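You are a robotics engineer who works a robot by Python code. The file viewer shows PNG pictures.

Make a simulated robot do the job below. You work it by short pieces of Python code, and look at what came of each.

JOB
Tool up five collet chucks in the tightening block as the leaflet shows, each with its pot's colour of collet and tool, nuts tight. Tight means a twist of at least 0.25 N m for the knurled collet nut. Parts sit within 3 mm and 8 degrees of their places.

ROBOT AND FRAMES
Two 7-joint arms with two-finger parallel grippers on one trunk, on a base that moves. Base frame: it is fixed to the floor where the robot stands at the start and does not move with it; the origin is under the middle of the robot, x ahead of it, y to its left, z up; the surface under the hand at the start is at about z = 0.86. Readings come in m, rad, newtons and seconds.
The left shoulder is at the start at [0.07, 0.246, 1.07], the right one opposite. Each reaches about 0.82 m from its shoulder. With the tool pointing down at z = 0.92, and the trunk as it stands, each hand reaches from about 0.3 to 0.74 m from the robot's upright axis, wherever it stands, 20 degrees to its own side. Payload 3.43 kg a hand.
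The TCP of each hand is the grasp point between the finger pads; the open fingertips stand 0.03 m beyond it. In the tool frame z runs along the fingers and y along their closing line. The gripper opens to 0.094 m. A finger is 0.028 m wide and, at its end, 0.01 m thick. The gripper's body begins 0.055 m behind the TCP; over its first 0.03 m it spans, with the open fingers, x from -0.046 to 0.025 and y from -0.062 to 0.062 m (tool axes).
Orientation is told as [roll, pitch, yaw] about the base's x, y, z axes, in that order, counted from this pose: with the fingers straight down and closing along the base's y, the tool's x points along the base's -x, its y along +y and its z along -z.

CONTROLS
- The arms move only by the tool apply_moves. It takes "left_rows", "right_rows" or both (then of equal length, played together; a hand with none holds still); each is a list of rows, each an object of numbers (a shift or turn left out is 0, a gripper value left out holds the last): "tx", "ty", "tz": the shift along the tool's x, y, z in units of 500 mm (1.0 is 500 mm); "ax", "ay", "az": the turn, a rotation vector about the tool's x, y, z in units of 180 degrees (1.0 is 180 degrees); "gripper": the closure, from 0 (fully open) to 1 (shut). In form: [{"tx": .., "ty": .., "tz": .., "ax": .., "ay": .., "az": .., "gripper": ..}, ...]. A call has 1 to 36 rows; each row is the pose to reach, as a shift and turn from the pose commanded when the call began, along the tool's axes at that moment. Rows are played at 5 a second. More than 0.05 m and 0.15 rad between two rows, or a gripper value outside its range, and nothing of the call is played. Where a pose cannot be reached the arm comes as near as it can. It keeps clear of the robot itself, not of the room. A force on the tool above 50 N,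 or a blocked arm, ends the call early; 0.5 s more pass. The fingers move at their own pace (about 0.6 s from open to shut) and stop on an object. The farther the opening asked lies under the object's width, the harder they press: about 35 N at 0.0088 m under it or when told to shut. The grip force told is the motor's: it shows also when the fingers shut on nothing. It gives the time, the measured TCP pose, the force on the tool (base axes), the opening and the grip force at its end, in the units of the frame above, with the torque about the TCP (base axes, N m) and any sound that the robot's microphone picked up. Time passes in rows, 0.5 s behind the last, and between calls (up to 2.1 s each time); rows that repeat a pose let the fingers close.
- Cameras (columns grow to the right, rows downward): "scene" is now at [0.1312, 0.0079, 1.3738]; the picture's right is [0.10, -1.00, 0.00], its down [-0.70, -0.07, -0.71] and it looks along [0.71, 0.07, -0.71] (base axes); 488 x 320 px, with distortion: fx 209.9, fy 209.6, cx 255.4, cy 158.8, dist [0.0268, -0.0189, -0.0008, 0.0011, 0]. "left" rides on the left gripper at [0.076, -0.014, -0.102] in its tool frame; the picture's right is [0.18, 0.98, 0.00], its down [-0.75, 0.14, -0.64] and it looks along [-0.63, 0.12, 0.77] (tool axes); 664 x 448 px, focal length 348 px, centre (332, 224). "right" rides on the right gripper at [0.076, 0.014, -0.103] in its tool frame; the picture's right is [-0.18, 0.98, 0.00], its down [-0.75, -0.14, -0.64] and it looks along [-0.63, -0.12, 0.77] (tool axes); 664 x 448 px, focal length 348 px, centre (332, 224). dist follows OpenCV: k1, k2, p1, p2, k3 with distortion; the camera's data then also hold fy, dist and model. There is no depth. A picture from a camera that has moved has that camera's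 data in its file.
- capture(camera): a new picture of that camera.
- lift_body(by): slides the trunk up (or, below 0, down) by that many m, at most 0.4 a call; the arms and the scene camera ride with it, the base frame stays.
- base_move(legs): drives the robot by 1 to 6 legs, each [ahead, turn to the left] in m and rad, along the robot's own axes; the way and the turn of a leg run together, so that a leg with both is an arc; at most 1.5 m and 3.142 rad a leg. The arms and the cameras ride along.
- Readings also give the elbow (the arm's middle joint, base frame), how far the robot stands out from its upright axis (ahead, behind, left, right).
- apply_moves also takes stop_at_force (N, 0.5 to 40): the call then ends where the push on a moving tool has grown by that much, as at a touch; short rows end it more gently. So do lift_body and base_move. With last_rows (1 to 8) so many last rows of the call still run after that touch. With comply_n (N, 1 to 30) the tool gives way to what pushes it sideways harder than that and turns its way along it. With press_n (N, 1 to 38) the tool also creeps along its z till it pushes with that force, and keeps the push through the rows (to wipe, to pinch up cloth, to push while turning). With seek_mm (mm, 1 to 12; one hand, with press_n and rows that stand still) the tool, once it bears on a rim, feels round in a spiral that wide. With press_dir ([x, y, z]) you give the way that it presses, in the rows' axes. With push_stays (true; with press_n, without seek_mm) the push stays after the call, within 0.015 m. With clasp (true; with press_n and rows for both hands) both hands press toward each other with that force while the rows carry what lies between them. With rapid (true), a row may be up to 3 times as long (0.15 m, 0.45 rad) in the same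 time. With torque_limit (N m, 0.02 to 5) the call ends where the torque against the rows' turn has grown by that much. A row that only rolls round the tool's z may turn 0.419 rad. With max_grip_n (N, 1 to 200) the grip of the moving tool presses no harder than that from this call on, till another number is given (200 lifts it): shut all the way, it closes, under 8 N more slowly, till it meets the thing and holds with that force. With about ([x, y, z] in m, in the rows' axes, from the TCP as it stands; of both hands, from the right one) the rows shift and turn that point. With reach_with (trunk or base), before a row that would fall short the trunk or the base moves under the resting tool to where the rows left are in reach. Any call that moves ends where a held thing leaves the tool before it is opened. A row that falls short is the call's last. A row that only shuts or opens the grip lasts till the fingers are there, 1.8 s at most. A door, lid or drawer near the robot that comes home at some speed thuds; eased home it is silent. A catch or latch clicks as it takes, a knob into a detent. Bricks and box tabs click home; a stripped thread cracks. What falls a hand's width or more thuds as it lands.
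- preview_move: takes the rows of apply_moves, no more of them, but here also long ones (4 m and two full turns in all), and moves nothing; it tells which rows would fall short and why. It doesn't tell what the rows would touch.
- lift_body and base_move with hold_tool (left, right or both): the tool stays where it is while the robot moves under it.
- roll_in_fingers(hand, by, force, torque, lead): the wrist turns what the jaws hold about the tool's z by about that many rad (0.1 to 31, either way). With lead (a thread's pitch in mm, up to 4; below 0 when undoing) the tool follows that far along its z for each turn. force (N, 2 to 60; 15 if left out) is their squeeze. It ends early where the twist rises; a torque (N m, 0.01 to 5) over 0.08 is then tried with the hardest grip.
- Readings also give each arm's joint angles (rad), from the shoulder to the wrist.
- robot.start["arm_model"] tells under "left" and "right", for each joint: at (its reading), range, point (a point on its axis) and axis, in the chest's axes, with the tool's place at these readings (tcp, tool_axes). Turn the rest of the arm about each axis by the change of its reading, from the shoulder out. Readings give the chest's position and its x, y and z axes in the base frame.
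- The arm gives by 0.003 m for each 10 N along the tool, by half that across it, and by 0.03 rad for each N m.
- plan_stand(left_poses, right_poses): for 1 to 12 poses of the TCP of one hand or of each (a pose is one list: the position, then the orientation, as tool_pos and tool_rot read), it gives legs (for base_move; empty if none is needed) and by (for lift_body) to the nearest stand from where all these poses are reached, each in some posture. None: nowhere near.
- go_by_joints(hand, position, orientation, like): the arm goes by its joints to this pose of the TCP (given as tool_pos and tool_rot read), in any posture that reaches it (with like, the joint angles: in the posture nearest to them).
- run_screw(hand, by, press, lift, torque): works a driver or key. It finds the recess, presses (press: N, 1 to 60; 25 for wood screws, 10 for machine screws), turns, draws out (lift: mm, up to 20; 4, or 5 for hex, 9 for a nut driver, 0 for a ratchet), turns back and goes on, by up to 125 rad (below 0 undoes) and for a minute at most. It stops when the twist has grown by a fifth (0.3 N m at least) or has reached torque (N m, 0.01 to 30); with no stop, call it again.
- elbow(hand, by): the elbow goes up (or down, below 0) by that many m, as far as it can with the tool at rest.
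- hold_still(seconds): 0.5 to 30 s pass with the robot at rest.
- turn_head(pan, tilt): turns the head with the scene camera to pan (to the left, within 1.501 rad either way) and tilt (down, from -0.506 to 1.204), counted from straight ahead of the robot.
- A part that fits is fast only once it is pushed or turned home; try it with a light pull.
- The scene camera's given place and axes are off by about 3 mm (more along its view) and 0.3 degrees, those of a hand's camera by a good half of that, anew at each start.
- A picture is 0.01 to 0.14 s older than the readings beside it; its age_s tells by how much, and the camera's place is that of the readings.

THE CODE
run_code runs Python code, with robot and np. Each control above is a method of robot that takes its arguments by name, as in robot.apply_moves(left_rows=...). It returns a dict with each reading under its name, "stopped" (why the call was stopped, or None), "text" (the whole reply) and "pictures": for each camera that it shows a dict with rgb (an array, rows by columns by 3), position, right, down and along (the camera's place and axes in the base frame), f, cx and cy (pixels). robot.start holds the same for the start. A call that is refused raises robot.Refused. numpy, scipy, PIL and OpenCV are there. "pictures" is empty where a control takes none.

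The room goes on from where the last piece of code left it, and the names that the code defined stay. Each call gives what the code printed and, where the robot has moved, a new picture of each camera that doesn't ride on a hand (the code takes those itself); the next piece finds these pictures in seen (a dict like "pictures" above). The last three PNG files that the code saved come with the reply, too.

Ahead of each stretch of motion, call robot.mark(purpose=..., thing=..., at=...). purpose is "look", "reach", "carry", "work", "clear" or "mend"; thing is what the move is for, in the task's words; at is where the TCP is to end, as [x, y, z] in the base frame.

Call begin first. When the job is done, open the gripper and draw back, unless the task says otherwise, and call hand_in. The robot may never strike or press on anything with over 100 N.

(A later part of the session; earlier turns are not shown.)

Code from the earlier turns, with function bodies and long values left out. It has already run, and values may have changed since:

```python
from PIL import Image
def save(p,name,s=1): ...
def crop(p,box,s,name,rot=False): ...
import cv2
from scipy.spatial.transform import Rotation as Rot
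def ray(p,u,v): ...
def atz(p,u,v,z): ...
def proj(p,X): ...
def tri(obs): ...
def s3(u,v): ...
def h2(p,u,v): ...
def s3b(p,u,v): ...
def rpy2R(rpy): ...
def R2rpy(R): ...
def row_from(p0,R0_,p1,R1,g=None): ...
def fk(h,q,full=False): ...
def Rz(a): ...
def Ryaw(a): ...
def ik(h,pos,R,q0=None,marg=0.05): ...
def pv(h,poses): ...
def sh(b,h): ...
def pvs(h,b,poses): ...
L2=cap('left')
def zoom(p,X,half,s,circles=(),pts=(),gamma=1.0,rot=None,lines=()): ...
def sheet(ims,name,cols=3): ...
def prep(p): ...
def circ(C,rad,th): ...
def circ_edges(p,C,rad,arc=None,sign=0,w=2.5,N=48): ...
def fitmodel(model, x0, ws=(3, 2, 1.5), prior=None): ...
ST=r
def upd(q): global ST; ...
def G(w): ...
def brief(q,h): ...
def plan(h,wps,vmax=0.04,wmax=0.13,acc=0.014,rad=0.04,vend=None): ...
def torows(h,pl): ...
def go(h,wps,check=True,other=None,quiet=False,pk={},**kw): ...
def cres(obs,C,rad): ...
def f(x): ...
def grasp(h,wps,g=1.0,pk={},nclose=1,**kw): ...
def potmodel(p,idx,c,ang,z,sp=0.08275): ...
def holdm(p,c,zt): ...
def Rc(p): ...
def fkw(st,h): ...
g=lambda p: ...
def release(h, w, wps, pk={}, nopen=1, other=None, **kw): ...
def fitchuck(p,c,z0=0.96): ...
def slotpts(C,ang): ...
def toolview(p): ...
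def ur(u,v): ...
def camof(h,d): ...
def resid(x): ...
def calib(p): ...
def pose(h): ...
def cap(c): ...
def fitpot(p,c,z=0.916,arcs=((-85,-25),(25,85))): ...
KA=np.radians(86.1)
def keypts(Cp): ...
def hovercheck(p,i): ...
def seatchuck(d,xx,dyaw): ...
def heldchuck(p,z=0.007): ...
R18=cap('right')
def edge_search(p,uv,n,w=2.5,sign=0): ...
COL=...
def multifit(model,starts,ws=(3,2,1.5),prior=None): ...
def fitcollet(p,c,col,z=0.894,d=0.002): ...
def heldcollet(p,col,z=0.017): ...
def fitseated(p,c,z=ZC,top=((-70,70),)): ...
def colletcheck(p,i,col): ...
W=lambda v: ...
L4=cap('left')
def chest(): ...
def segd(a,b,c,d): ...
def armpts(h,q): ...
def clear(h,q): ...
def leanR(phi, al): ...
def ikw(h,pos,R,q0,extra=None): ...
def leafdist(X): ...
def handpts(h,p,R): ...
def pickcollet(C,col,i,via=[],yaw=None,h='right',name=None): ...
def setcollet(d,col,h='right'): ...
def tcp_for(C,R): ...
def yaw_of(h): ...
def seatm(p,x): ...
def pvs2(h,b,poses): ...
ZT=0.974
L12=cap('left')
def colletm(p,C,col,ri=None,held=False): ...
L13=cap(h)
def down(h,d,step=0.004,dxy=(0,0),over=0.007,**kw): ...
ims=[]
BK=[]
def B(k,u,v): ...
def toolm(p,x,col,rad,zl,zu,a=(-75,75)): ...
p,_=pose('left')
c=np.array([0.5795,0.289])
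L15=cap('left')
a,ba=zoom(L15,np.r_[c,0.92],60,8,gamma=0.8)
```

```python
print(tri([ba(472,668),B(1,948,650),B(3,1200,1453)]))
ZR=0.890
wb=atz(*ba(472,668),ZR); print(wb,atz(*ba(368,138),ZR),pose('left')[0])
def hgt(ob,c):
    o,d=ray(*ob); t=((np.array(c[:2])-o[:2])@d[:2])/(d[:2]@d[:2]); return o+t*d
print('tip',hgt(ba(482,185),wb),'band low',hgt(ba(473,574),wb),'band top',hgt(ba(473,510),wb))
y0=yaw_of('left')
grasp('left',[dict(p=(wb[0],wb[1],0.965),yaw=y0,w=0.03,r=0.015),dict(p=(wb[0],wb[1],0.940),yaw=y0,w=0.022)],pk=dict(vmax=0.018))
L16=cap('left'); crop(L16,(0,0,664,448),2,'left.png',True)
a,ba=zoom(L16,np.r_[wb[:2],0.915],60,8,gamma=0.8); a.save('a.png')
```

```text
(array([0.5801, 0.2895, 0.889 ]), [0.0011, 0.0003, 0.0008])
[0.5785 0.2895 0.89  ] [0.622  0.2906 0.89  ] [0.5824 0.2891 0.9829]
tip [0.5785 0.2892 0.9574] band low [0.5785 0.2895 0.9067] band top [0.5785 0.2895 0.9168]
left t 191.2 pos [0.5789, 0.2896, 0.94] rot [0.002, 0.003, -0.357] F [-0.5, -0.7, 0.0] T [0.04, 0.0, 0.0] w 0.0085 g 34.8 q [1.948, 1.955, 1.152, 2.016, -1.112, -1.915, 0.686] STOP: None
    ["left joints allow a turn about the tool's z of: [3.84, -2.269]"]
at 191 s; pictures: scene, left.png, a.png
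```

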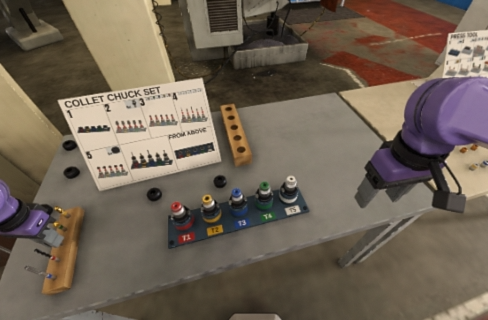

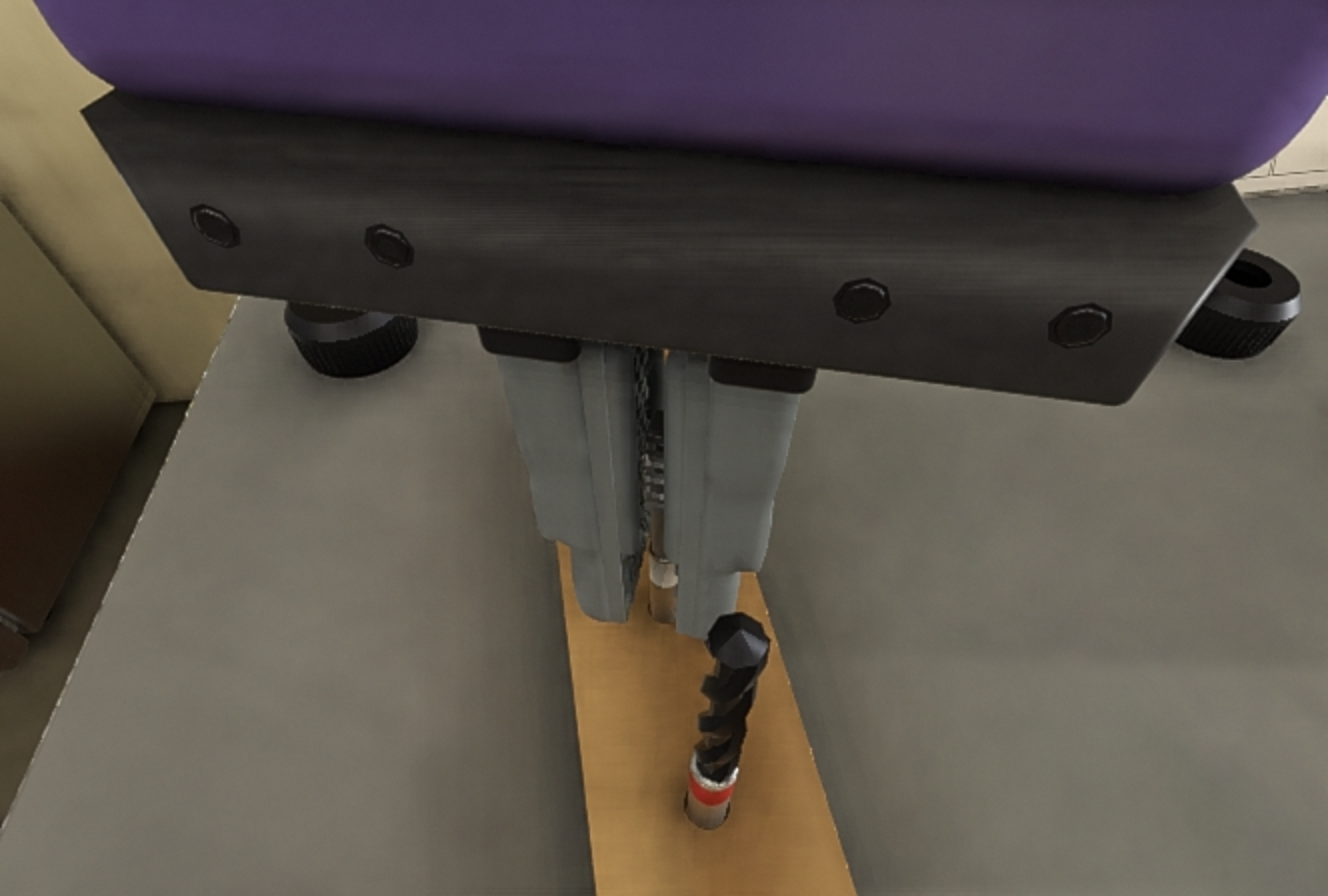

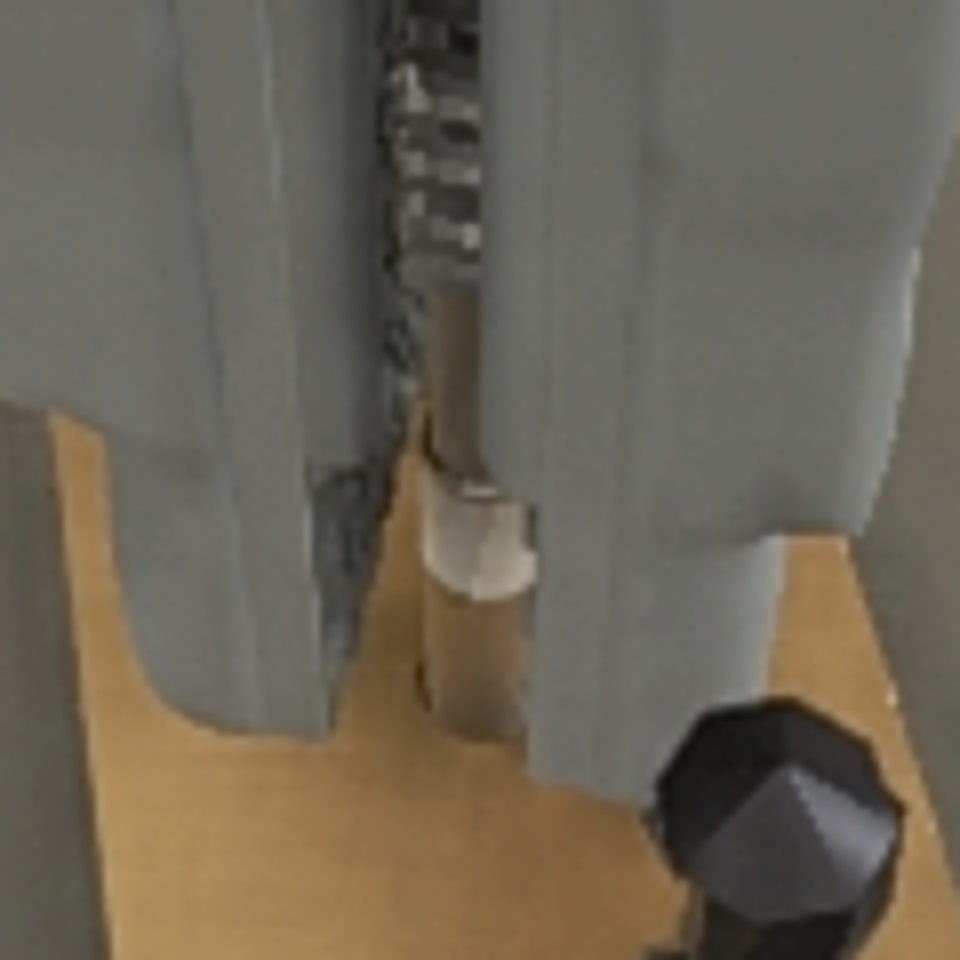

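```python
TB=L16['fR'].T@(np.r_[wb[:2],ZR]-L16['fp']); print('foot in tool frame',TB, 'seen',L16['fR'].T@(atz(*ba(478,688),ZR)-L16['fp']))
POT=np.array([[0.5333+(2-i)*0.08275*np.cos(KA),-0.1950+(2-i)*0.08275*np.sin(KA)] for i in range(5)])
i=4
robot.mark(purpose='carry',thing='white tool into the white collet in T5',at=[POT[i][0],POT[i][1],1.005])
p,_=pose('left')
go('left',[dict(p=(p[0],p[1],1.03),r=0.04),dict(p=(0.585,0.1,1.085),r=0.08),dict(p=(POT[i][0],POT[i][1]+0.002,1.085),r=0.02),dict(p=(POT[i][0],POT[i][1]+0.002,1.06))],pk=dict(vmax=0.042,acc=0.01))
L17=cap('left'); crop(L17,(0,0,664,448),2,'left.png',True)
Cc,e,n=fitcollet(L17,POT[i],'white',z=ZT); print(Cc,e,n,pose('left'))
a,ba=zoom(L17,Cc+[0,0,0.02],55,9,circles=[(m[1],m[2],'red') for m in colletm(L17,Cc,'white')],gamma=0.8); a.save('a.png')
```

```text
foot in tool frame [-0.0002 -0.0002  0.0497] seen [-0.0007 -0.0001  0.0497]
left t 196.3 pos [0.5232, -0.3563, 1.0617] rot [-0.003, -0.003, -0.355] F [-0.6, -0.2, 0.4] T [-0.01, 0.0, 0.0] w 0.0085 g 34.5 q [1.792, -0.051, 1.517, 1.18, -0.712, -1.939, 1.84] STOP: None
    ["left joints allow a turn about the tool's z of: [5.411, -1.571]"]
[ 0.523  -0.3595  0.974 ] 0.23 136 (array([ 0.5224, -0.3568,  1.0617]), array([[-0.9379,  0.347 ,  0.0004],
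       [ 0.347 ,  0.9379, -0.0044],
       [-0.0019, -0.004 , -1.    ]]))
at 196 s; pictures: scene, left.png, a.png
```

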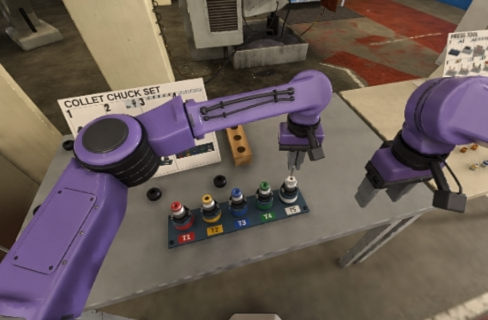

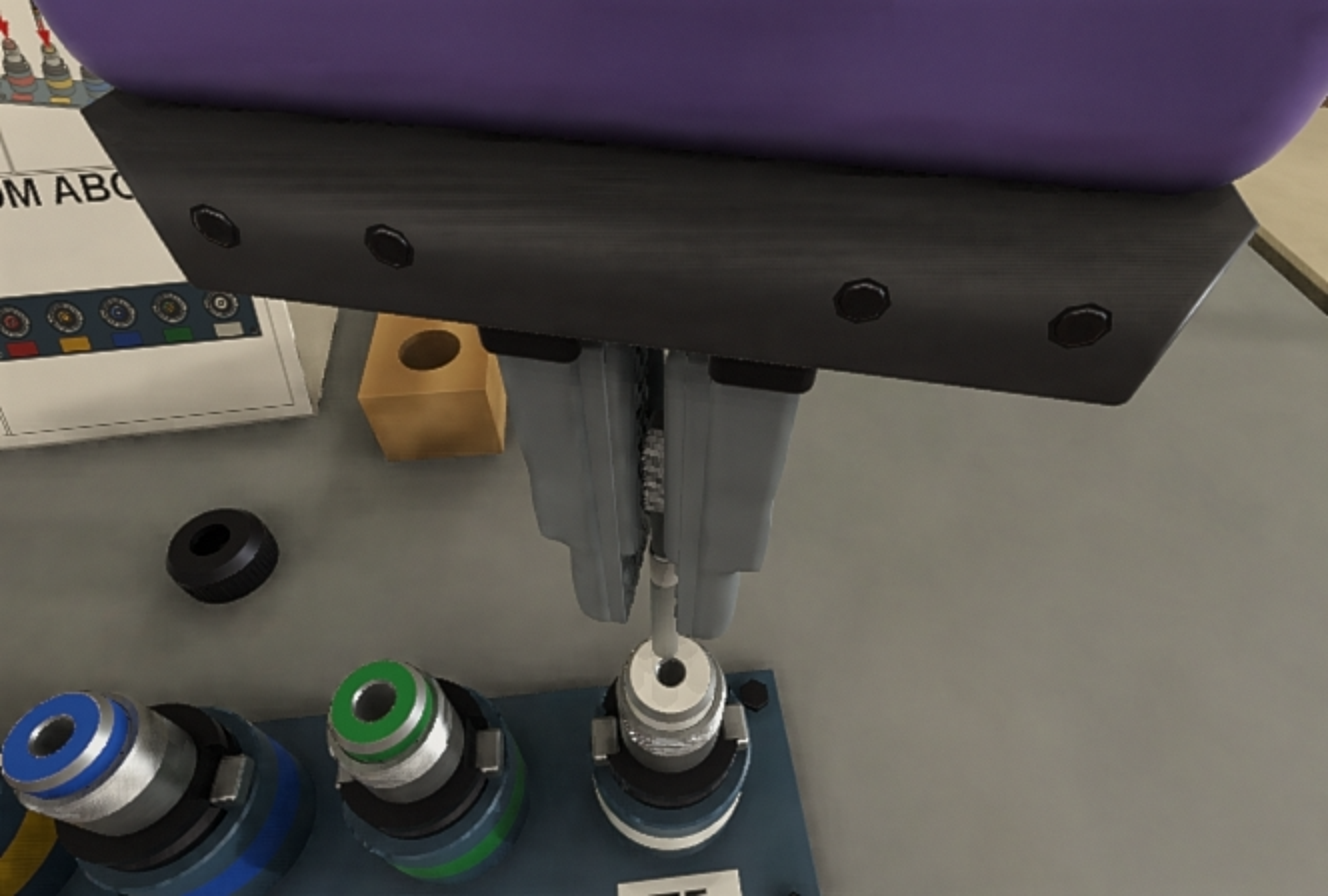

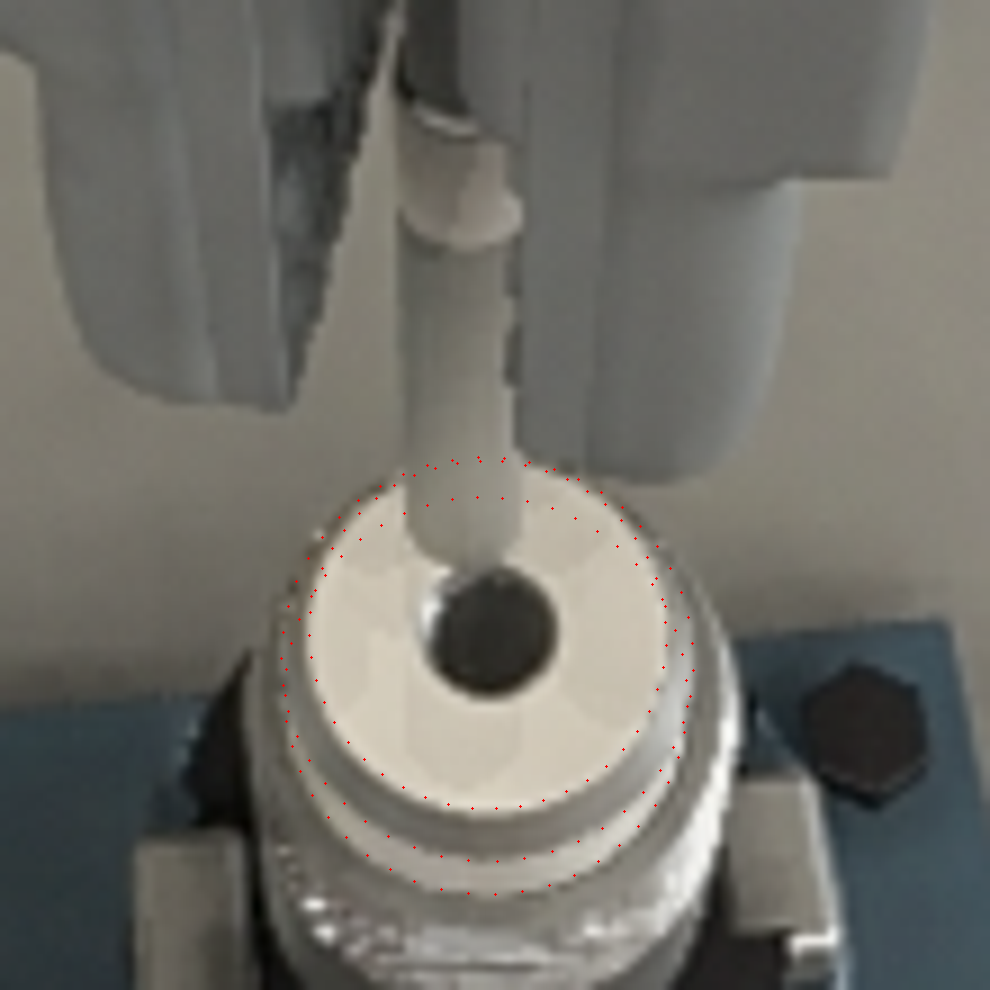

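```python
def intool(p,ob,xt):
    o,d=ray(*ob); o=p['fR'].T@(o-p['fp']); d=p['fR'].T@d; return o+d*(xt-o[0])/d[0]
E=intool(L17,ba(465,516),-0.0005); Bd=intool(L17,ba(460,195),-0.0005); print('end',E,'band low',Bd)
Ew=L17['fp']+L17['fR']@E; print(Ew,Cc,(Cc-Ew))
```

```text
end [-0.0005 -0.0006  0.0699] band low [-0.0005 -0.0003  0.0329]
[ 0.5227 -0.3579  0.9918] [ 0.523  -0.3595  0.974 ] [ 0.0003 -0.0016 -0.0178]
at 196 s; pictures: none, as the robot has not moved
```

```python
down('left',0.014,step=0.005,dxy=(Cc-Ew)[:2])
L18=cap('left')
Cc,e,n=fitcollet(L18,Cc,'white',z=ZT); Ew=L18['fp']+L18['fR']@E; print(Cc,e,n,Ew,Cc-Ew)
a,ba=zoom(L18,Cc,35,14,circles=[(m[1],m[2],'red') for m in colletm(L18,Cc,'white')]+[(Ew,0.0035,'lime'),(Cc,0.0044,'cyan')],gamma=0.8); a.save('a.png')
```

```text
left t 197.2 pos [0.5227, -0.3599, 1.0494] rot [-0.003, -0.003, -0.355] F [0.6, 0.0, 2.7] T [0.01, 0.0, -0.03] w 0.0085 g 35.2 q [1.775, -0.059, 1.501, 1.173, -0.738, -1.911, 1.822] STOP: None
    ["left joints allow a turn about the tool's z of: [5.236, -1.571]"]
[ 0.5228 -0.3599  0.974 ] 0.21 134 [ 0.5232 -0.3609  0.9794] [-0.0004  0.0009 -0.0054]
at 197 s; pictures: scene, a.png
```

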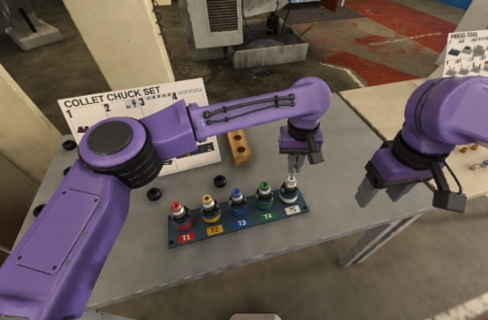

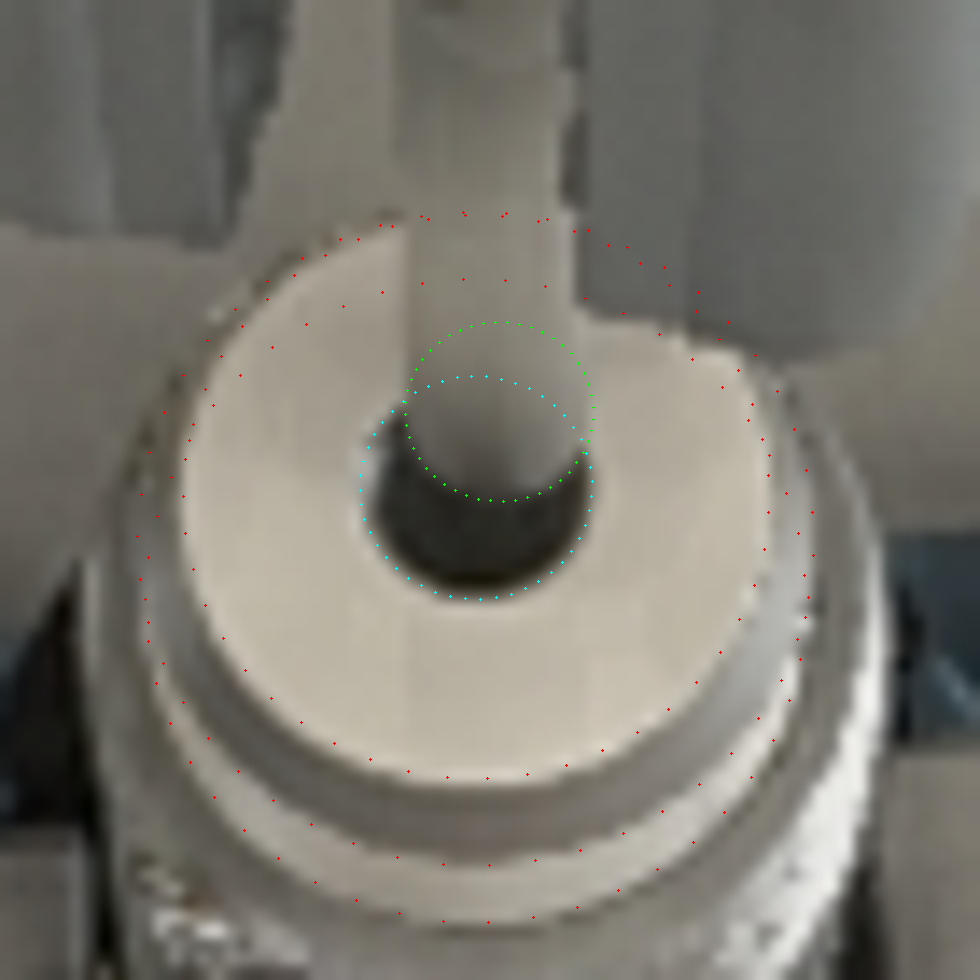

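```python
down('left',0.049,step=0.004,dxy=(-0.0003,0.0007),over=0.003,stop_at_force=7)
L19=cap('left'); Ew=L19['fp']+L19['fR']@E; print('end',Ew,'depth',ZT-Ew[2])
zoom(L19,Cc,60,8,gamma=0.8)[0].save('a.png')
```

```text
left t 198.3 pos [0.5224, -0.3596, 1.0491] rot [-0.007, -0.008, -0.355] F [0.1, 0.1, 1.4] T [0.0, 0.0, 0.06] w 0.0084 g 35.1 q [1.782, -0.054, 1.492, 1.185, -0.74, -1.895, 1.819] STOP: stopped in row 3 (left hand): the force on the tool changed by as much as was asked; the commanded pose now lies on the row's line, as far along as the tool got
    ["left joints allow a turn about the tool's z of: [5.236, -1.571]", "stopped in row 3 (left hand): the force on the tool changed by as much as was asked; the commanded pose now lies on the row's line, as far along as the tool got"]
end [ 0.523  -0.3606  0.9789] depth -0.004932897749559406
at 198 s; pictures: scene, a.png
```

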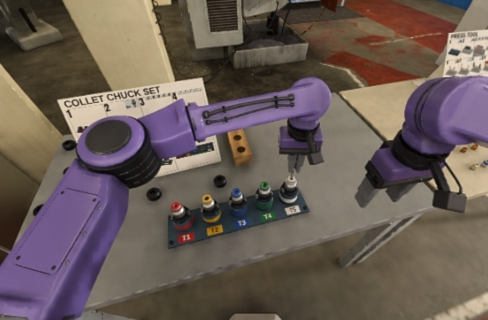

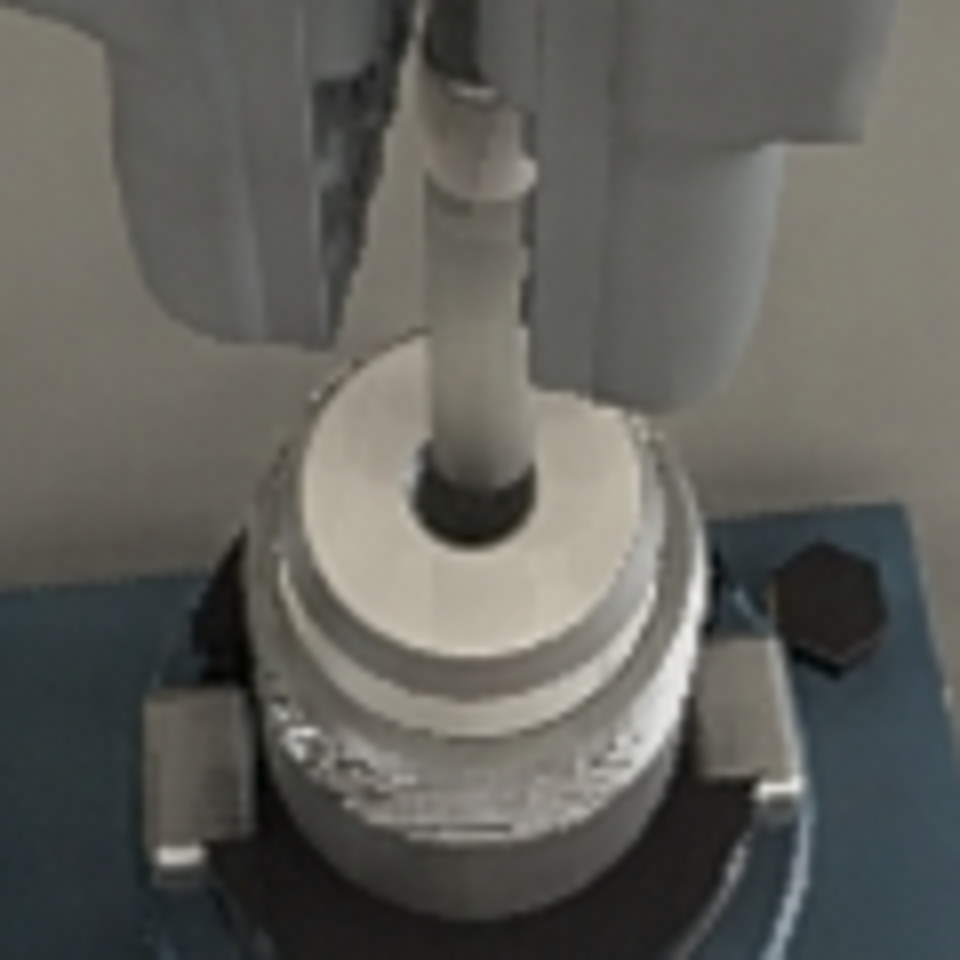

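```python
Cc,e,n=fitcollet(L19,Cc,'white',z=ZT)
a,ba=zoom(L19,Cc,25,20,circles=[(Cc,0.0044,'cyan')],gamma=1.0); a.save('a.png')
for dz in (0,0.001):
    x,e,n=multifit(lambda x:[(L19,[x[0],x[1],ZT+dz],0.0035,(-70,70),-1)],[Cc[:2]+[0.003,-0.0015]],ws=(2,1.5)); print(dz,x,e,n,'shift',Cc[:2]-x,'tool',L19['fR'].T@(np.r_[x,ZT+dz]-L19['fp']))
print(pose('left'))
```

```text
0 [ 0.5254 -0.3609] 0.17528660085949527 46 shift [-0.0029  0.0013] tool [-0.0028 -0.      0.0749]
0.001 [ 0.525  -0.3608] 0.18221551152731158 46 shift [-0.0025  0.0013] tool [-0.0024 -0.0001  0.0739]
(array([ 0.5223, -0.3592,  1.0488]), array([[-0.9376,  0.3476,  0.0056],
       [ 0.3475,  0.9376, -0.0093],
       [-0.0085, -0.0067, -0.9999]]))
at 198 s; pictures: a.png
```

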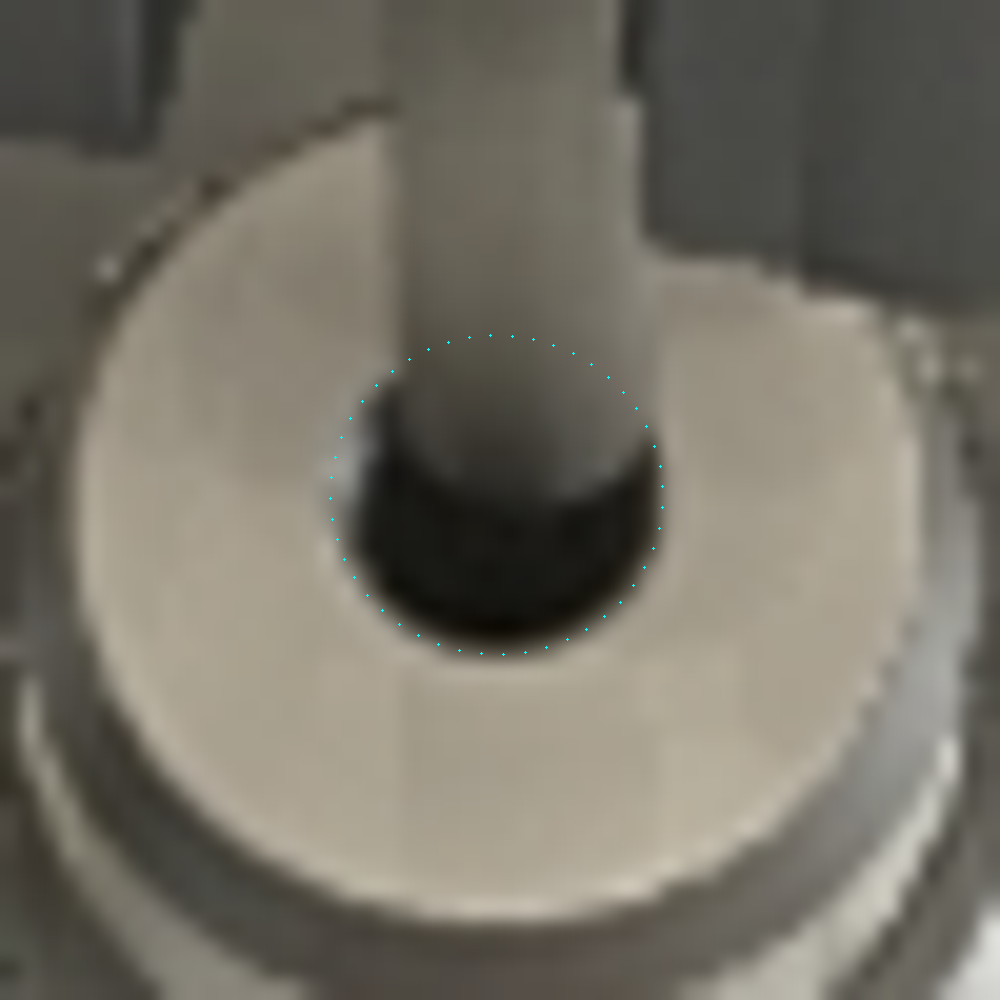

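```python
def insert(h,E,shift,lean,depth,up=0.0015,step=0.004,force=7,first=0.002):
    p0,R0_=pose(h); y=yaw_of(h); e0=p0+R0_@E
    Rn=Ryaw(y)@Rot.from_rotvec([lean[0],lean[1],0]).as_matrix()
    e1=e0+np.array([shift[0],shift[1],up])
    seq=[e1,e1] if up>0 else [e1+[0,0,-0.0005]]
    z=first
    while z<depth+1e-6:
        seq.append(np.array([e1[0],e1[1],e0[2]-z])); z+=step
    rows=[row_from(p0,R0_,e-Rn@E,Rn) for e in seq]
    q=upd(robot.apply_moves(**{h+'_rows':rows},stop_at_force=force)); brief(q,h); return q
E=np.array([-0.0026,-0.0001,0.0749])
# lean about tool +y moves the end toward tool +x (toward the camera)
robot.mark(purpose='mend',thing='white tool into the white collet in T5',at=[POT[4][0],POT[4][1],1.005])
insert('left',E,(-0.0026,0.0013),(0,0.012),0.048)
L20=cap('left'); Ew=L20['fp']+L20['fR']@E; print('end',Ew,'depth',ZT-Ew[2])
zoom(L20,Cc,60,8,gamma=0.8)[0].save('a.png')
```

```text
left t 201.6 pos [0.5223, -0.3579, 1.016] rot [0.007, 0.019, -0.354] F [-0.2, -0.3, 0.5] T [0.03, 0.02, -0.02] w 0.0084 g 35.4 q [1.737, -0.068, 1.454, 1.169, -0.766, -1.855, 1.791] STOP: stopped in row 14 (left hand): the force on the tool changed by as much as was asked; the commanded pose now lies on the row's line, as far along as the tool got
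    ["left joints allow a turn about the tool's z of: [5.236, -1.571]", "stopped in row 14 (left hand): the force on the tool changed by as much as was asked; the commanded pose now lies on the row's line, as far along as the tool got"]
end [ 0.5229 -0.3581  0.9407] depth 0.033276735831123117
at 202 s; pictures: scene, a.png
```

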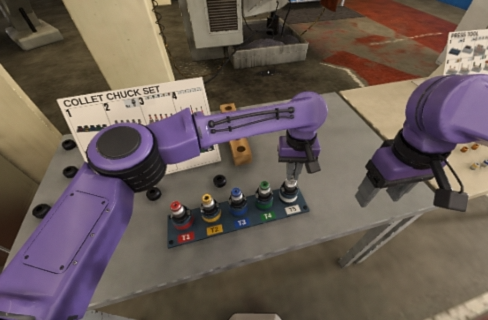

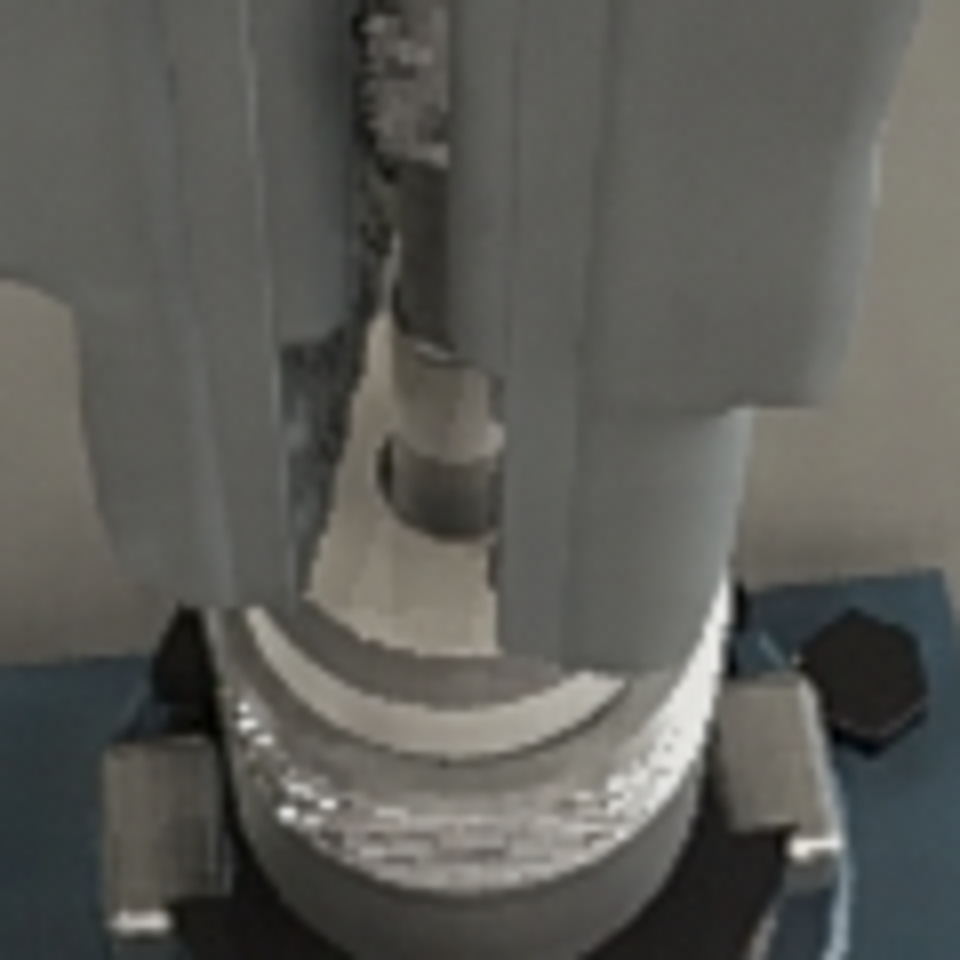

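```python
def rectleaf(p,y0,y1,s0,s1,res=0.00018):
    o=np.array([0.758,0,0.861]); u=np.array([0.897-0.758,0,1.132-0.861]); u/=np.linalg.norm(u)
    ys=np.arange(y0,y1,-res); ss=np.arange(s1,s0,-res)
    X=o+ss[:,None,None]*u+ys[None,:,None]*np.array([0,1,0])
    uv=proj(p,X.reshape(-1,3)).reshape(len(ss),len(ys),2).astype(np.float32)
    return Image.fromarray(cv2.remap(p['rgb'],uv[...,0],uv[...,1],cv2.INTER_CUBIC))
rectleaf(L2,0.135,-0.04,0.01,0.14,0.00014).save('a.png')
rectleaf(L4,-0.085,-0.195,0.12,0.28,0.00016).save('b.png')
```

```text
at 202 s; pictures: a.png, b.png
```

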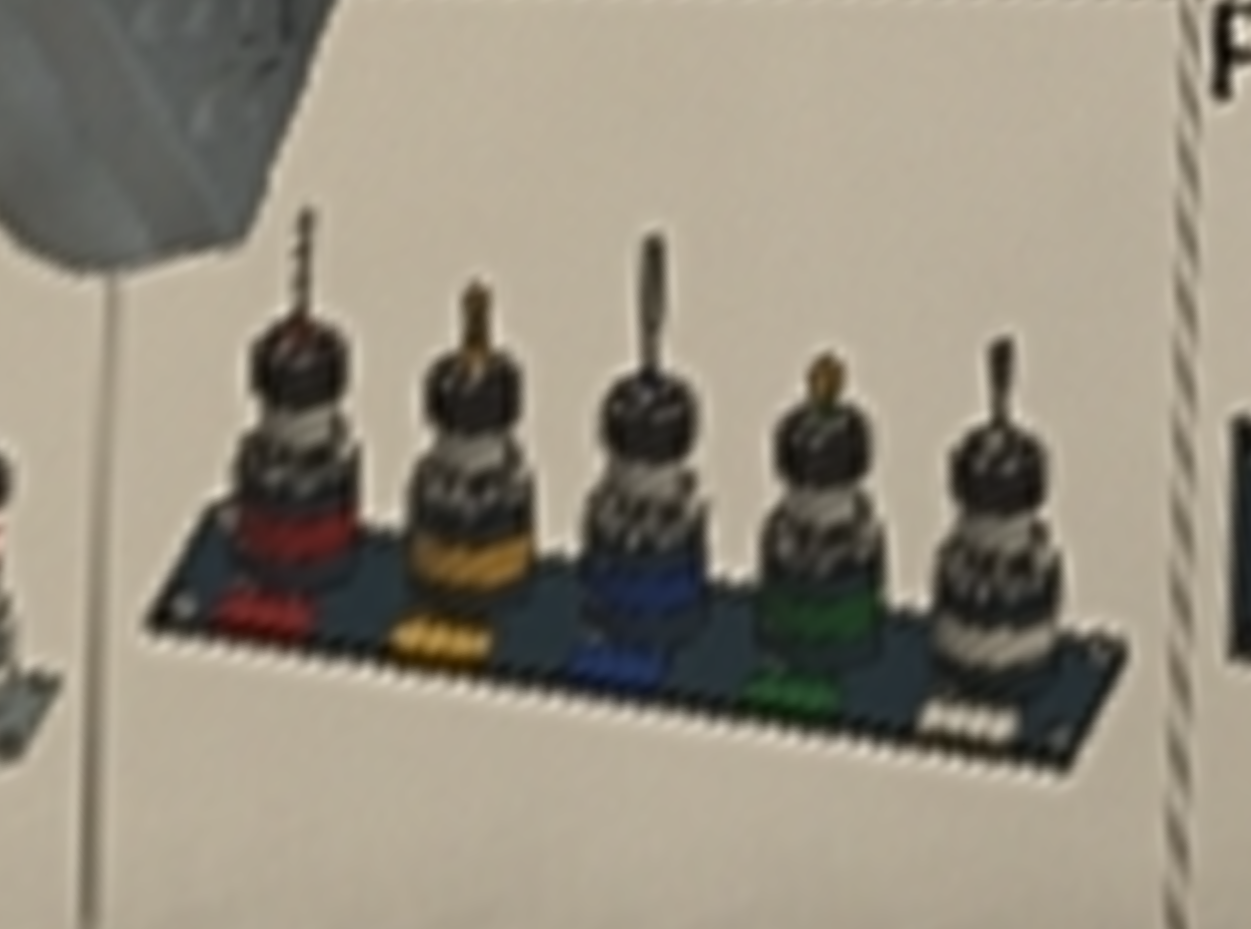

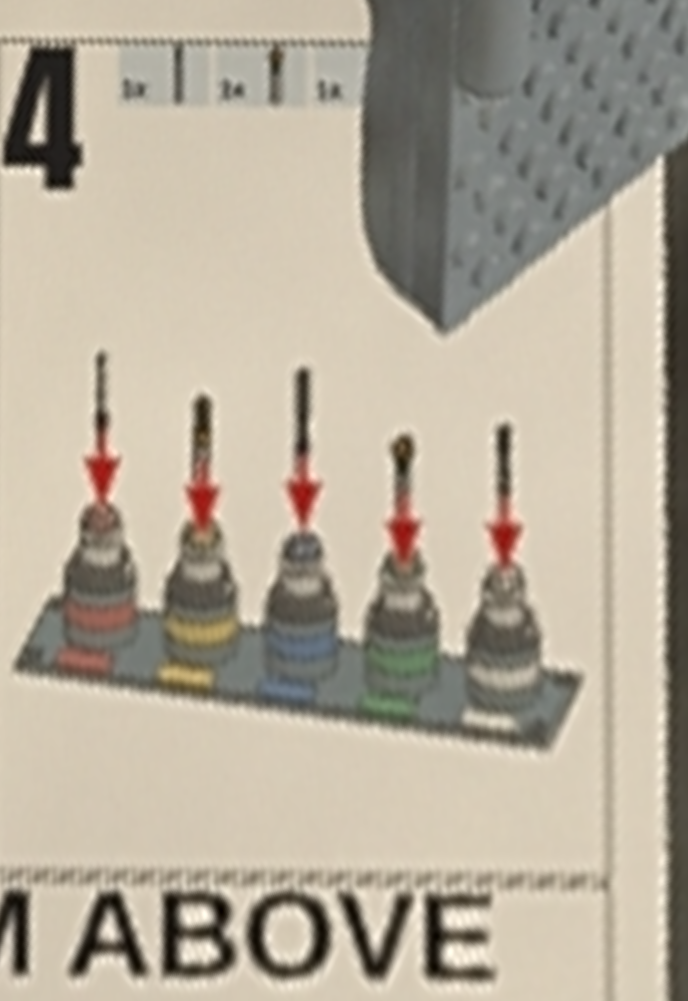

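```python
def totool(c,name,zh=0.985,w=0.036,yaw=-0.35,zup=1.08,via=None):
    p,_=pose('left')
    robot.mark(purpose='reach',thing=name+' tool',at=[c[0],c[1],0.94])
    via=via or [dict(p=(0.59,0.1,1.065),yaw=yaw,r=0.08)]
    release('left',0.034,[dict(p=(p[0],p[1],zup),r=0.015)]+via+[dict(p=(c[0],c[1],1.045),yaw=yaw,w=w,r=0.025),dict(p=(c[0],c[1],zh),yaw=yaw,w=w)],pk=dict(vmax=0.044))
    q=cap('left'); crop(q,(0,0,664,448),2,'left.png',True)
    a,ba=zoom(q,np.r_[c,0.91],50,10,gamma=0.8); a.save('a.png'); return q,ba
L21,ba=totool(np.array([0.6225,0.2905]),'green',zh=0.98,w=0.038)
```

```text
left t 206.8 pos [0.6203, 0.2899, 0.9784] rot [0.0, -0.006, -0.346] F [-0.3, 0.0, 0.6] T [-0.03, 0.01, 0.01] w 0.0373 g 0.1 q [1.958, 1.805, 1.225, 1.868, -0.995, -1.986, 0.716] STOP: None
    ["left joints allow a turn about the tool's z of: [4.014, -2.269]"]
at 207 s; pictures: scene, left.png, a.png
```

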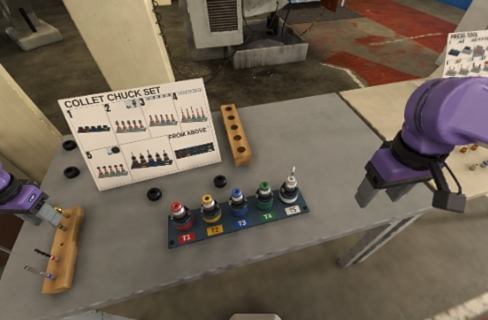

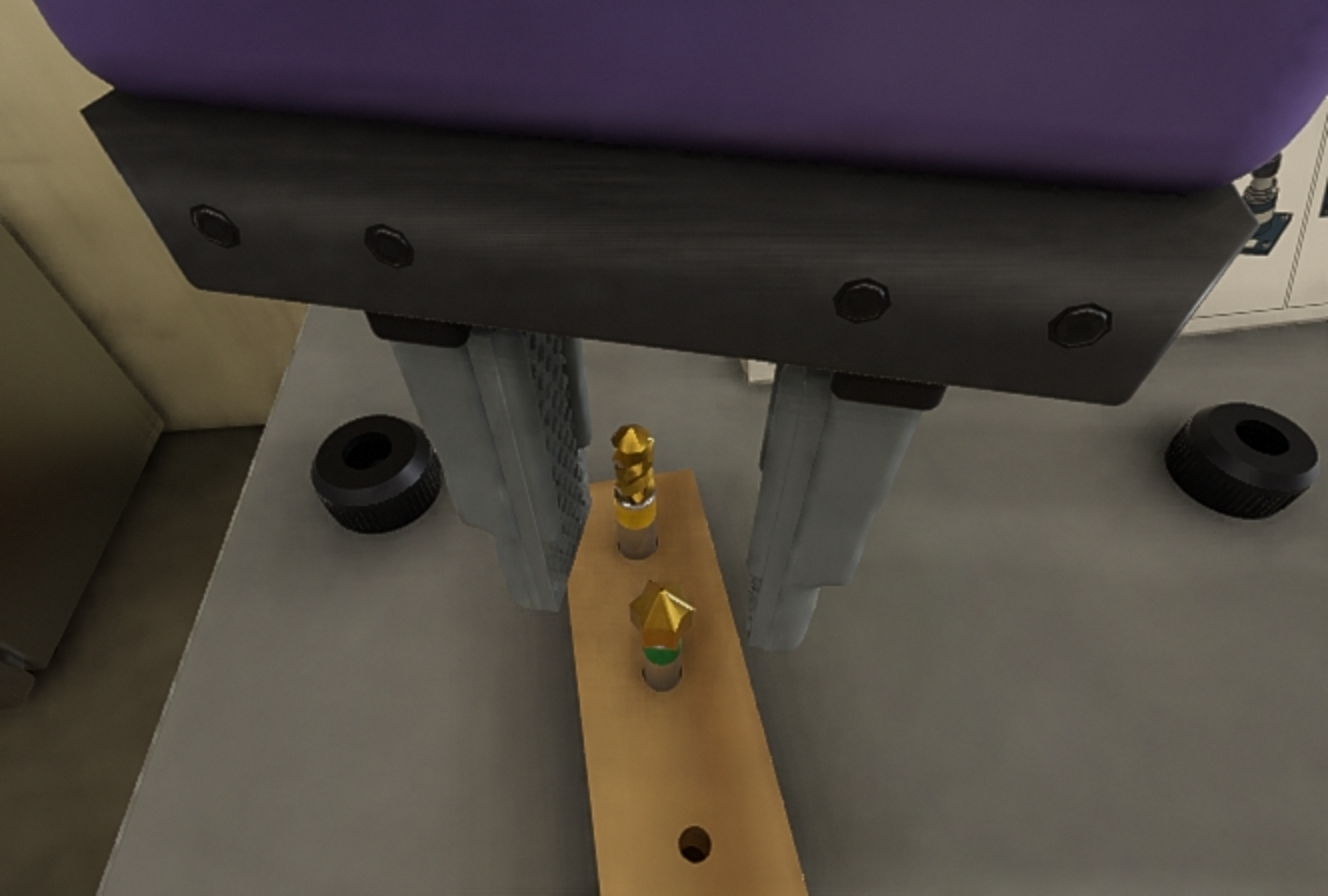

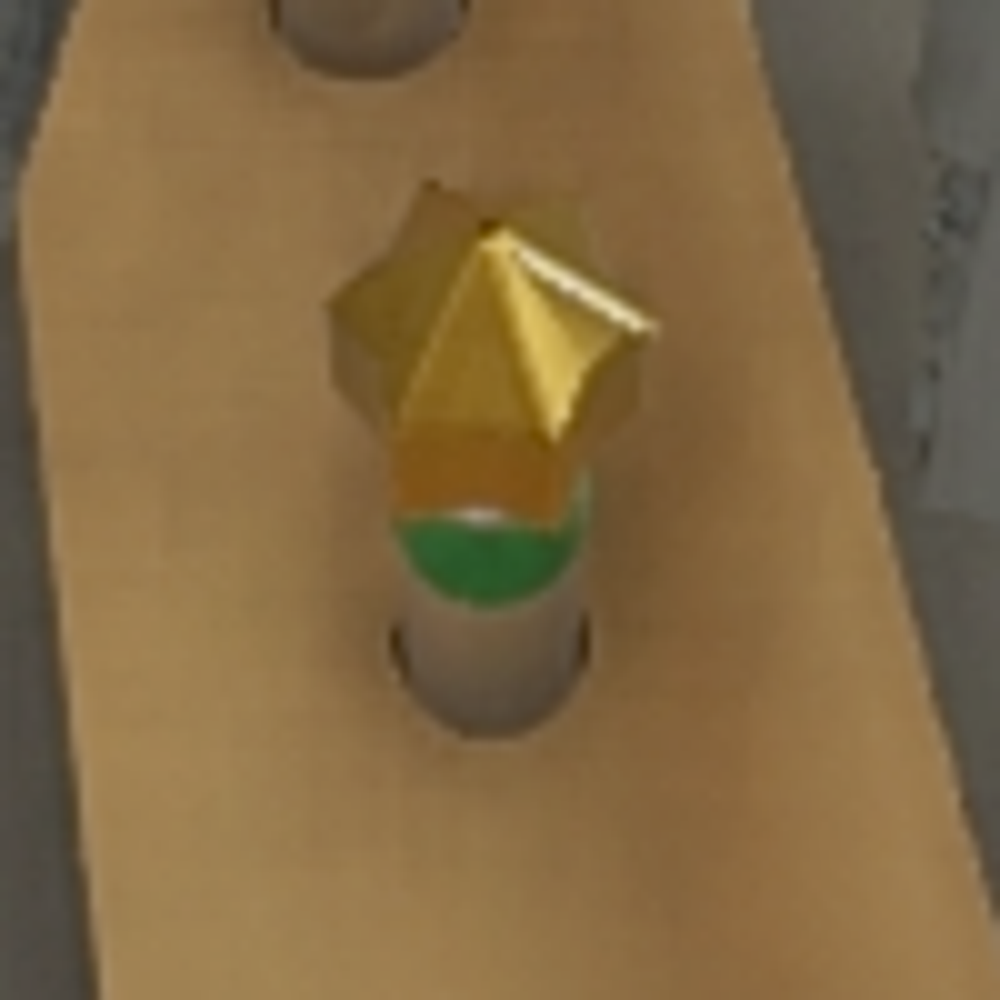

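```python
ZR=0.8892; ZE=0.865
def picktool(foot,col,i,rad,zg=0.940,wpre=0.028,via=None,yaw=None,zc=1.085):
    y0=yaw_of('left'); yaw=y0 if yaw is None else yaw
    grasp('left',[dict(p=(foot[0],foot[1],0.96),yaw=y0,w=wpre+0.004,r=0.012),dict(p=(foot[0],foot[1],zg),yaw=y0,w=wpre)],pk=dict(vmax=0.018))
    g=cap('left'); Lz=g['fp'][2]-ZE; print('end below TCP',Lz); assert ST['left_width']>0.004
    zoom(g,np.r_[foot[:2],0.91],50,8,gamma=0.8)[0].save('b.png')
    robot.mark(purpose='carry',thing='%s tool into the %s collet in T%d'%(col,col,i+1),at=[POT[i][0],POT[i][1],1.015])
    p,_=pose('left'); via=via or [dict(p=(0.59,0.1,zc),r=0.08)]
    go('left',[dict(p=(p[0],p[1],1.03),r=0.04)]+via+[dict(p=(POT[i][0]-0.001,POT[i][1]+0.002,zc),yaw=yaw,r=0.02),dict(p=(POT[i][0]-0.001,POT[i][1]+0.002,ZT+Lz+0.008),yaw=yaw)],pk=dict(vmax=0.042,acc=0.01))
    return g,Lz
def toolcheck(col,i,rad,Lz):
    q=cap('left'); Cc,e,n=fitcollet(q,POT[i],col,z=ZT); print('collet',Cc,e,n)
    tp,tR=q['fp'],q['fR']; ze=(tp+tR@[0,0,Lz-0.0005])[2]; c=(tp+tR@[0,0,Lz])[:2]
    x,e,n=multifit(lambda x:[(q,[x[0],x[1],ze],rad,(-85,85),0)],[c+tR[:2,0]*a+tR[:2,1]*b for a in (-0.003,-0.0015,0,0.0015) for b in (-0.001,0,0.001)],ws=(2,1.5))
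    Ew=np.r_[x,ze-0.0005]; E=tR.T@(Ew-tp); print('end',Ew,round(e,2),n,'tool frame',E,'shift',Cc-Ew,'tilt',R2rpy(tR))
    a,ba=zoom(q,Cc+[0,0,0.012],42,12,circles=[(m[1],m[2],'red') for m in colletm(q,Cc,col)]+[(np.r_[x,ze],rad,'lime')],gamma=0.9); a.save('a.png')
    return q,Cc,Ew,E,ba
foot=atz(*ba(490,646),ZR); print(foot,'tip',hgt(ba(490,230),foot))
L22,Lz=picktool(foot,'green',3,0.005,wpre=0.028)
L23,Cc,Ew,E,ba=toolcheck('green',3,0.005,Lz)
```

```text
[0.6227 0.2907 0.8892] tip [0.6227 0.2906 0.9373]
left t 208.7 pos [0.6242, 0.2911, 0.9398] rot [0.001, 0.0, -0.346] F [1.2, -0.4, 1.1] T [-0.03, -0.01, -0.02] w 0.0142 g 35.1 q [1.934, 1.789, 1.134, 1.84, -1.093, -1.831, 0.635] STOP: None
    ["left joints allow a turn about the tool's z of: [3.665, -2.269]"]
end below TCP 0.0745848351615237
left t 213.4 pos [0.5228, -0.2763, 1.0593] rot [-0.003, 0.002, -0.347] F [-0.6, -1.0, 0.1] T [0.03, -0.04, 0.01] w 0.0142 g 34.6 q [1.841, 0.243, 1.482, 1.553, -0.703, -1.885, 1.885] STOP: None
    ["left joints allow a turn about the tool's z of: [5.411, -1.92]"]
collet [ 0.528  -0.2784  0.974 ] 0.1 124
end [ 0.5229 -0.2769  0.9841] 0.19 48 tool frame [ 0.0004 -0.0004  0.0746] shift [ 0.0051 -0.0016 -0.0101] tilt [-0.0029  0.0015 -0.3468]
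at 213 s; pictures: scene, b.png, a.png
```

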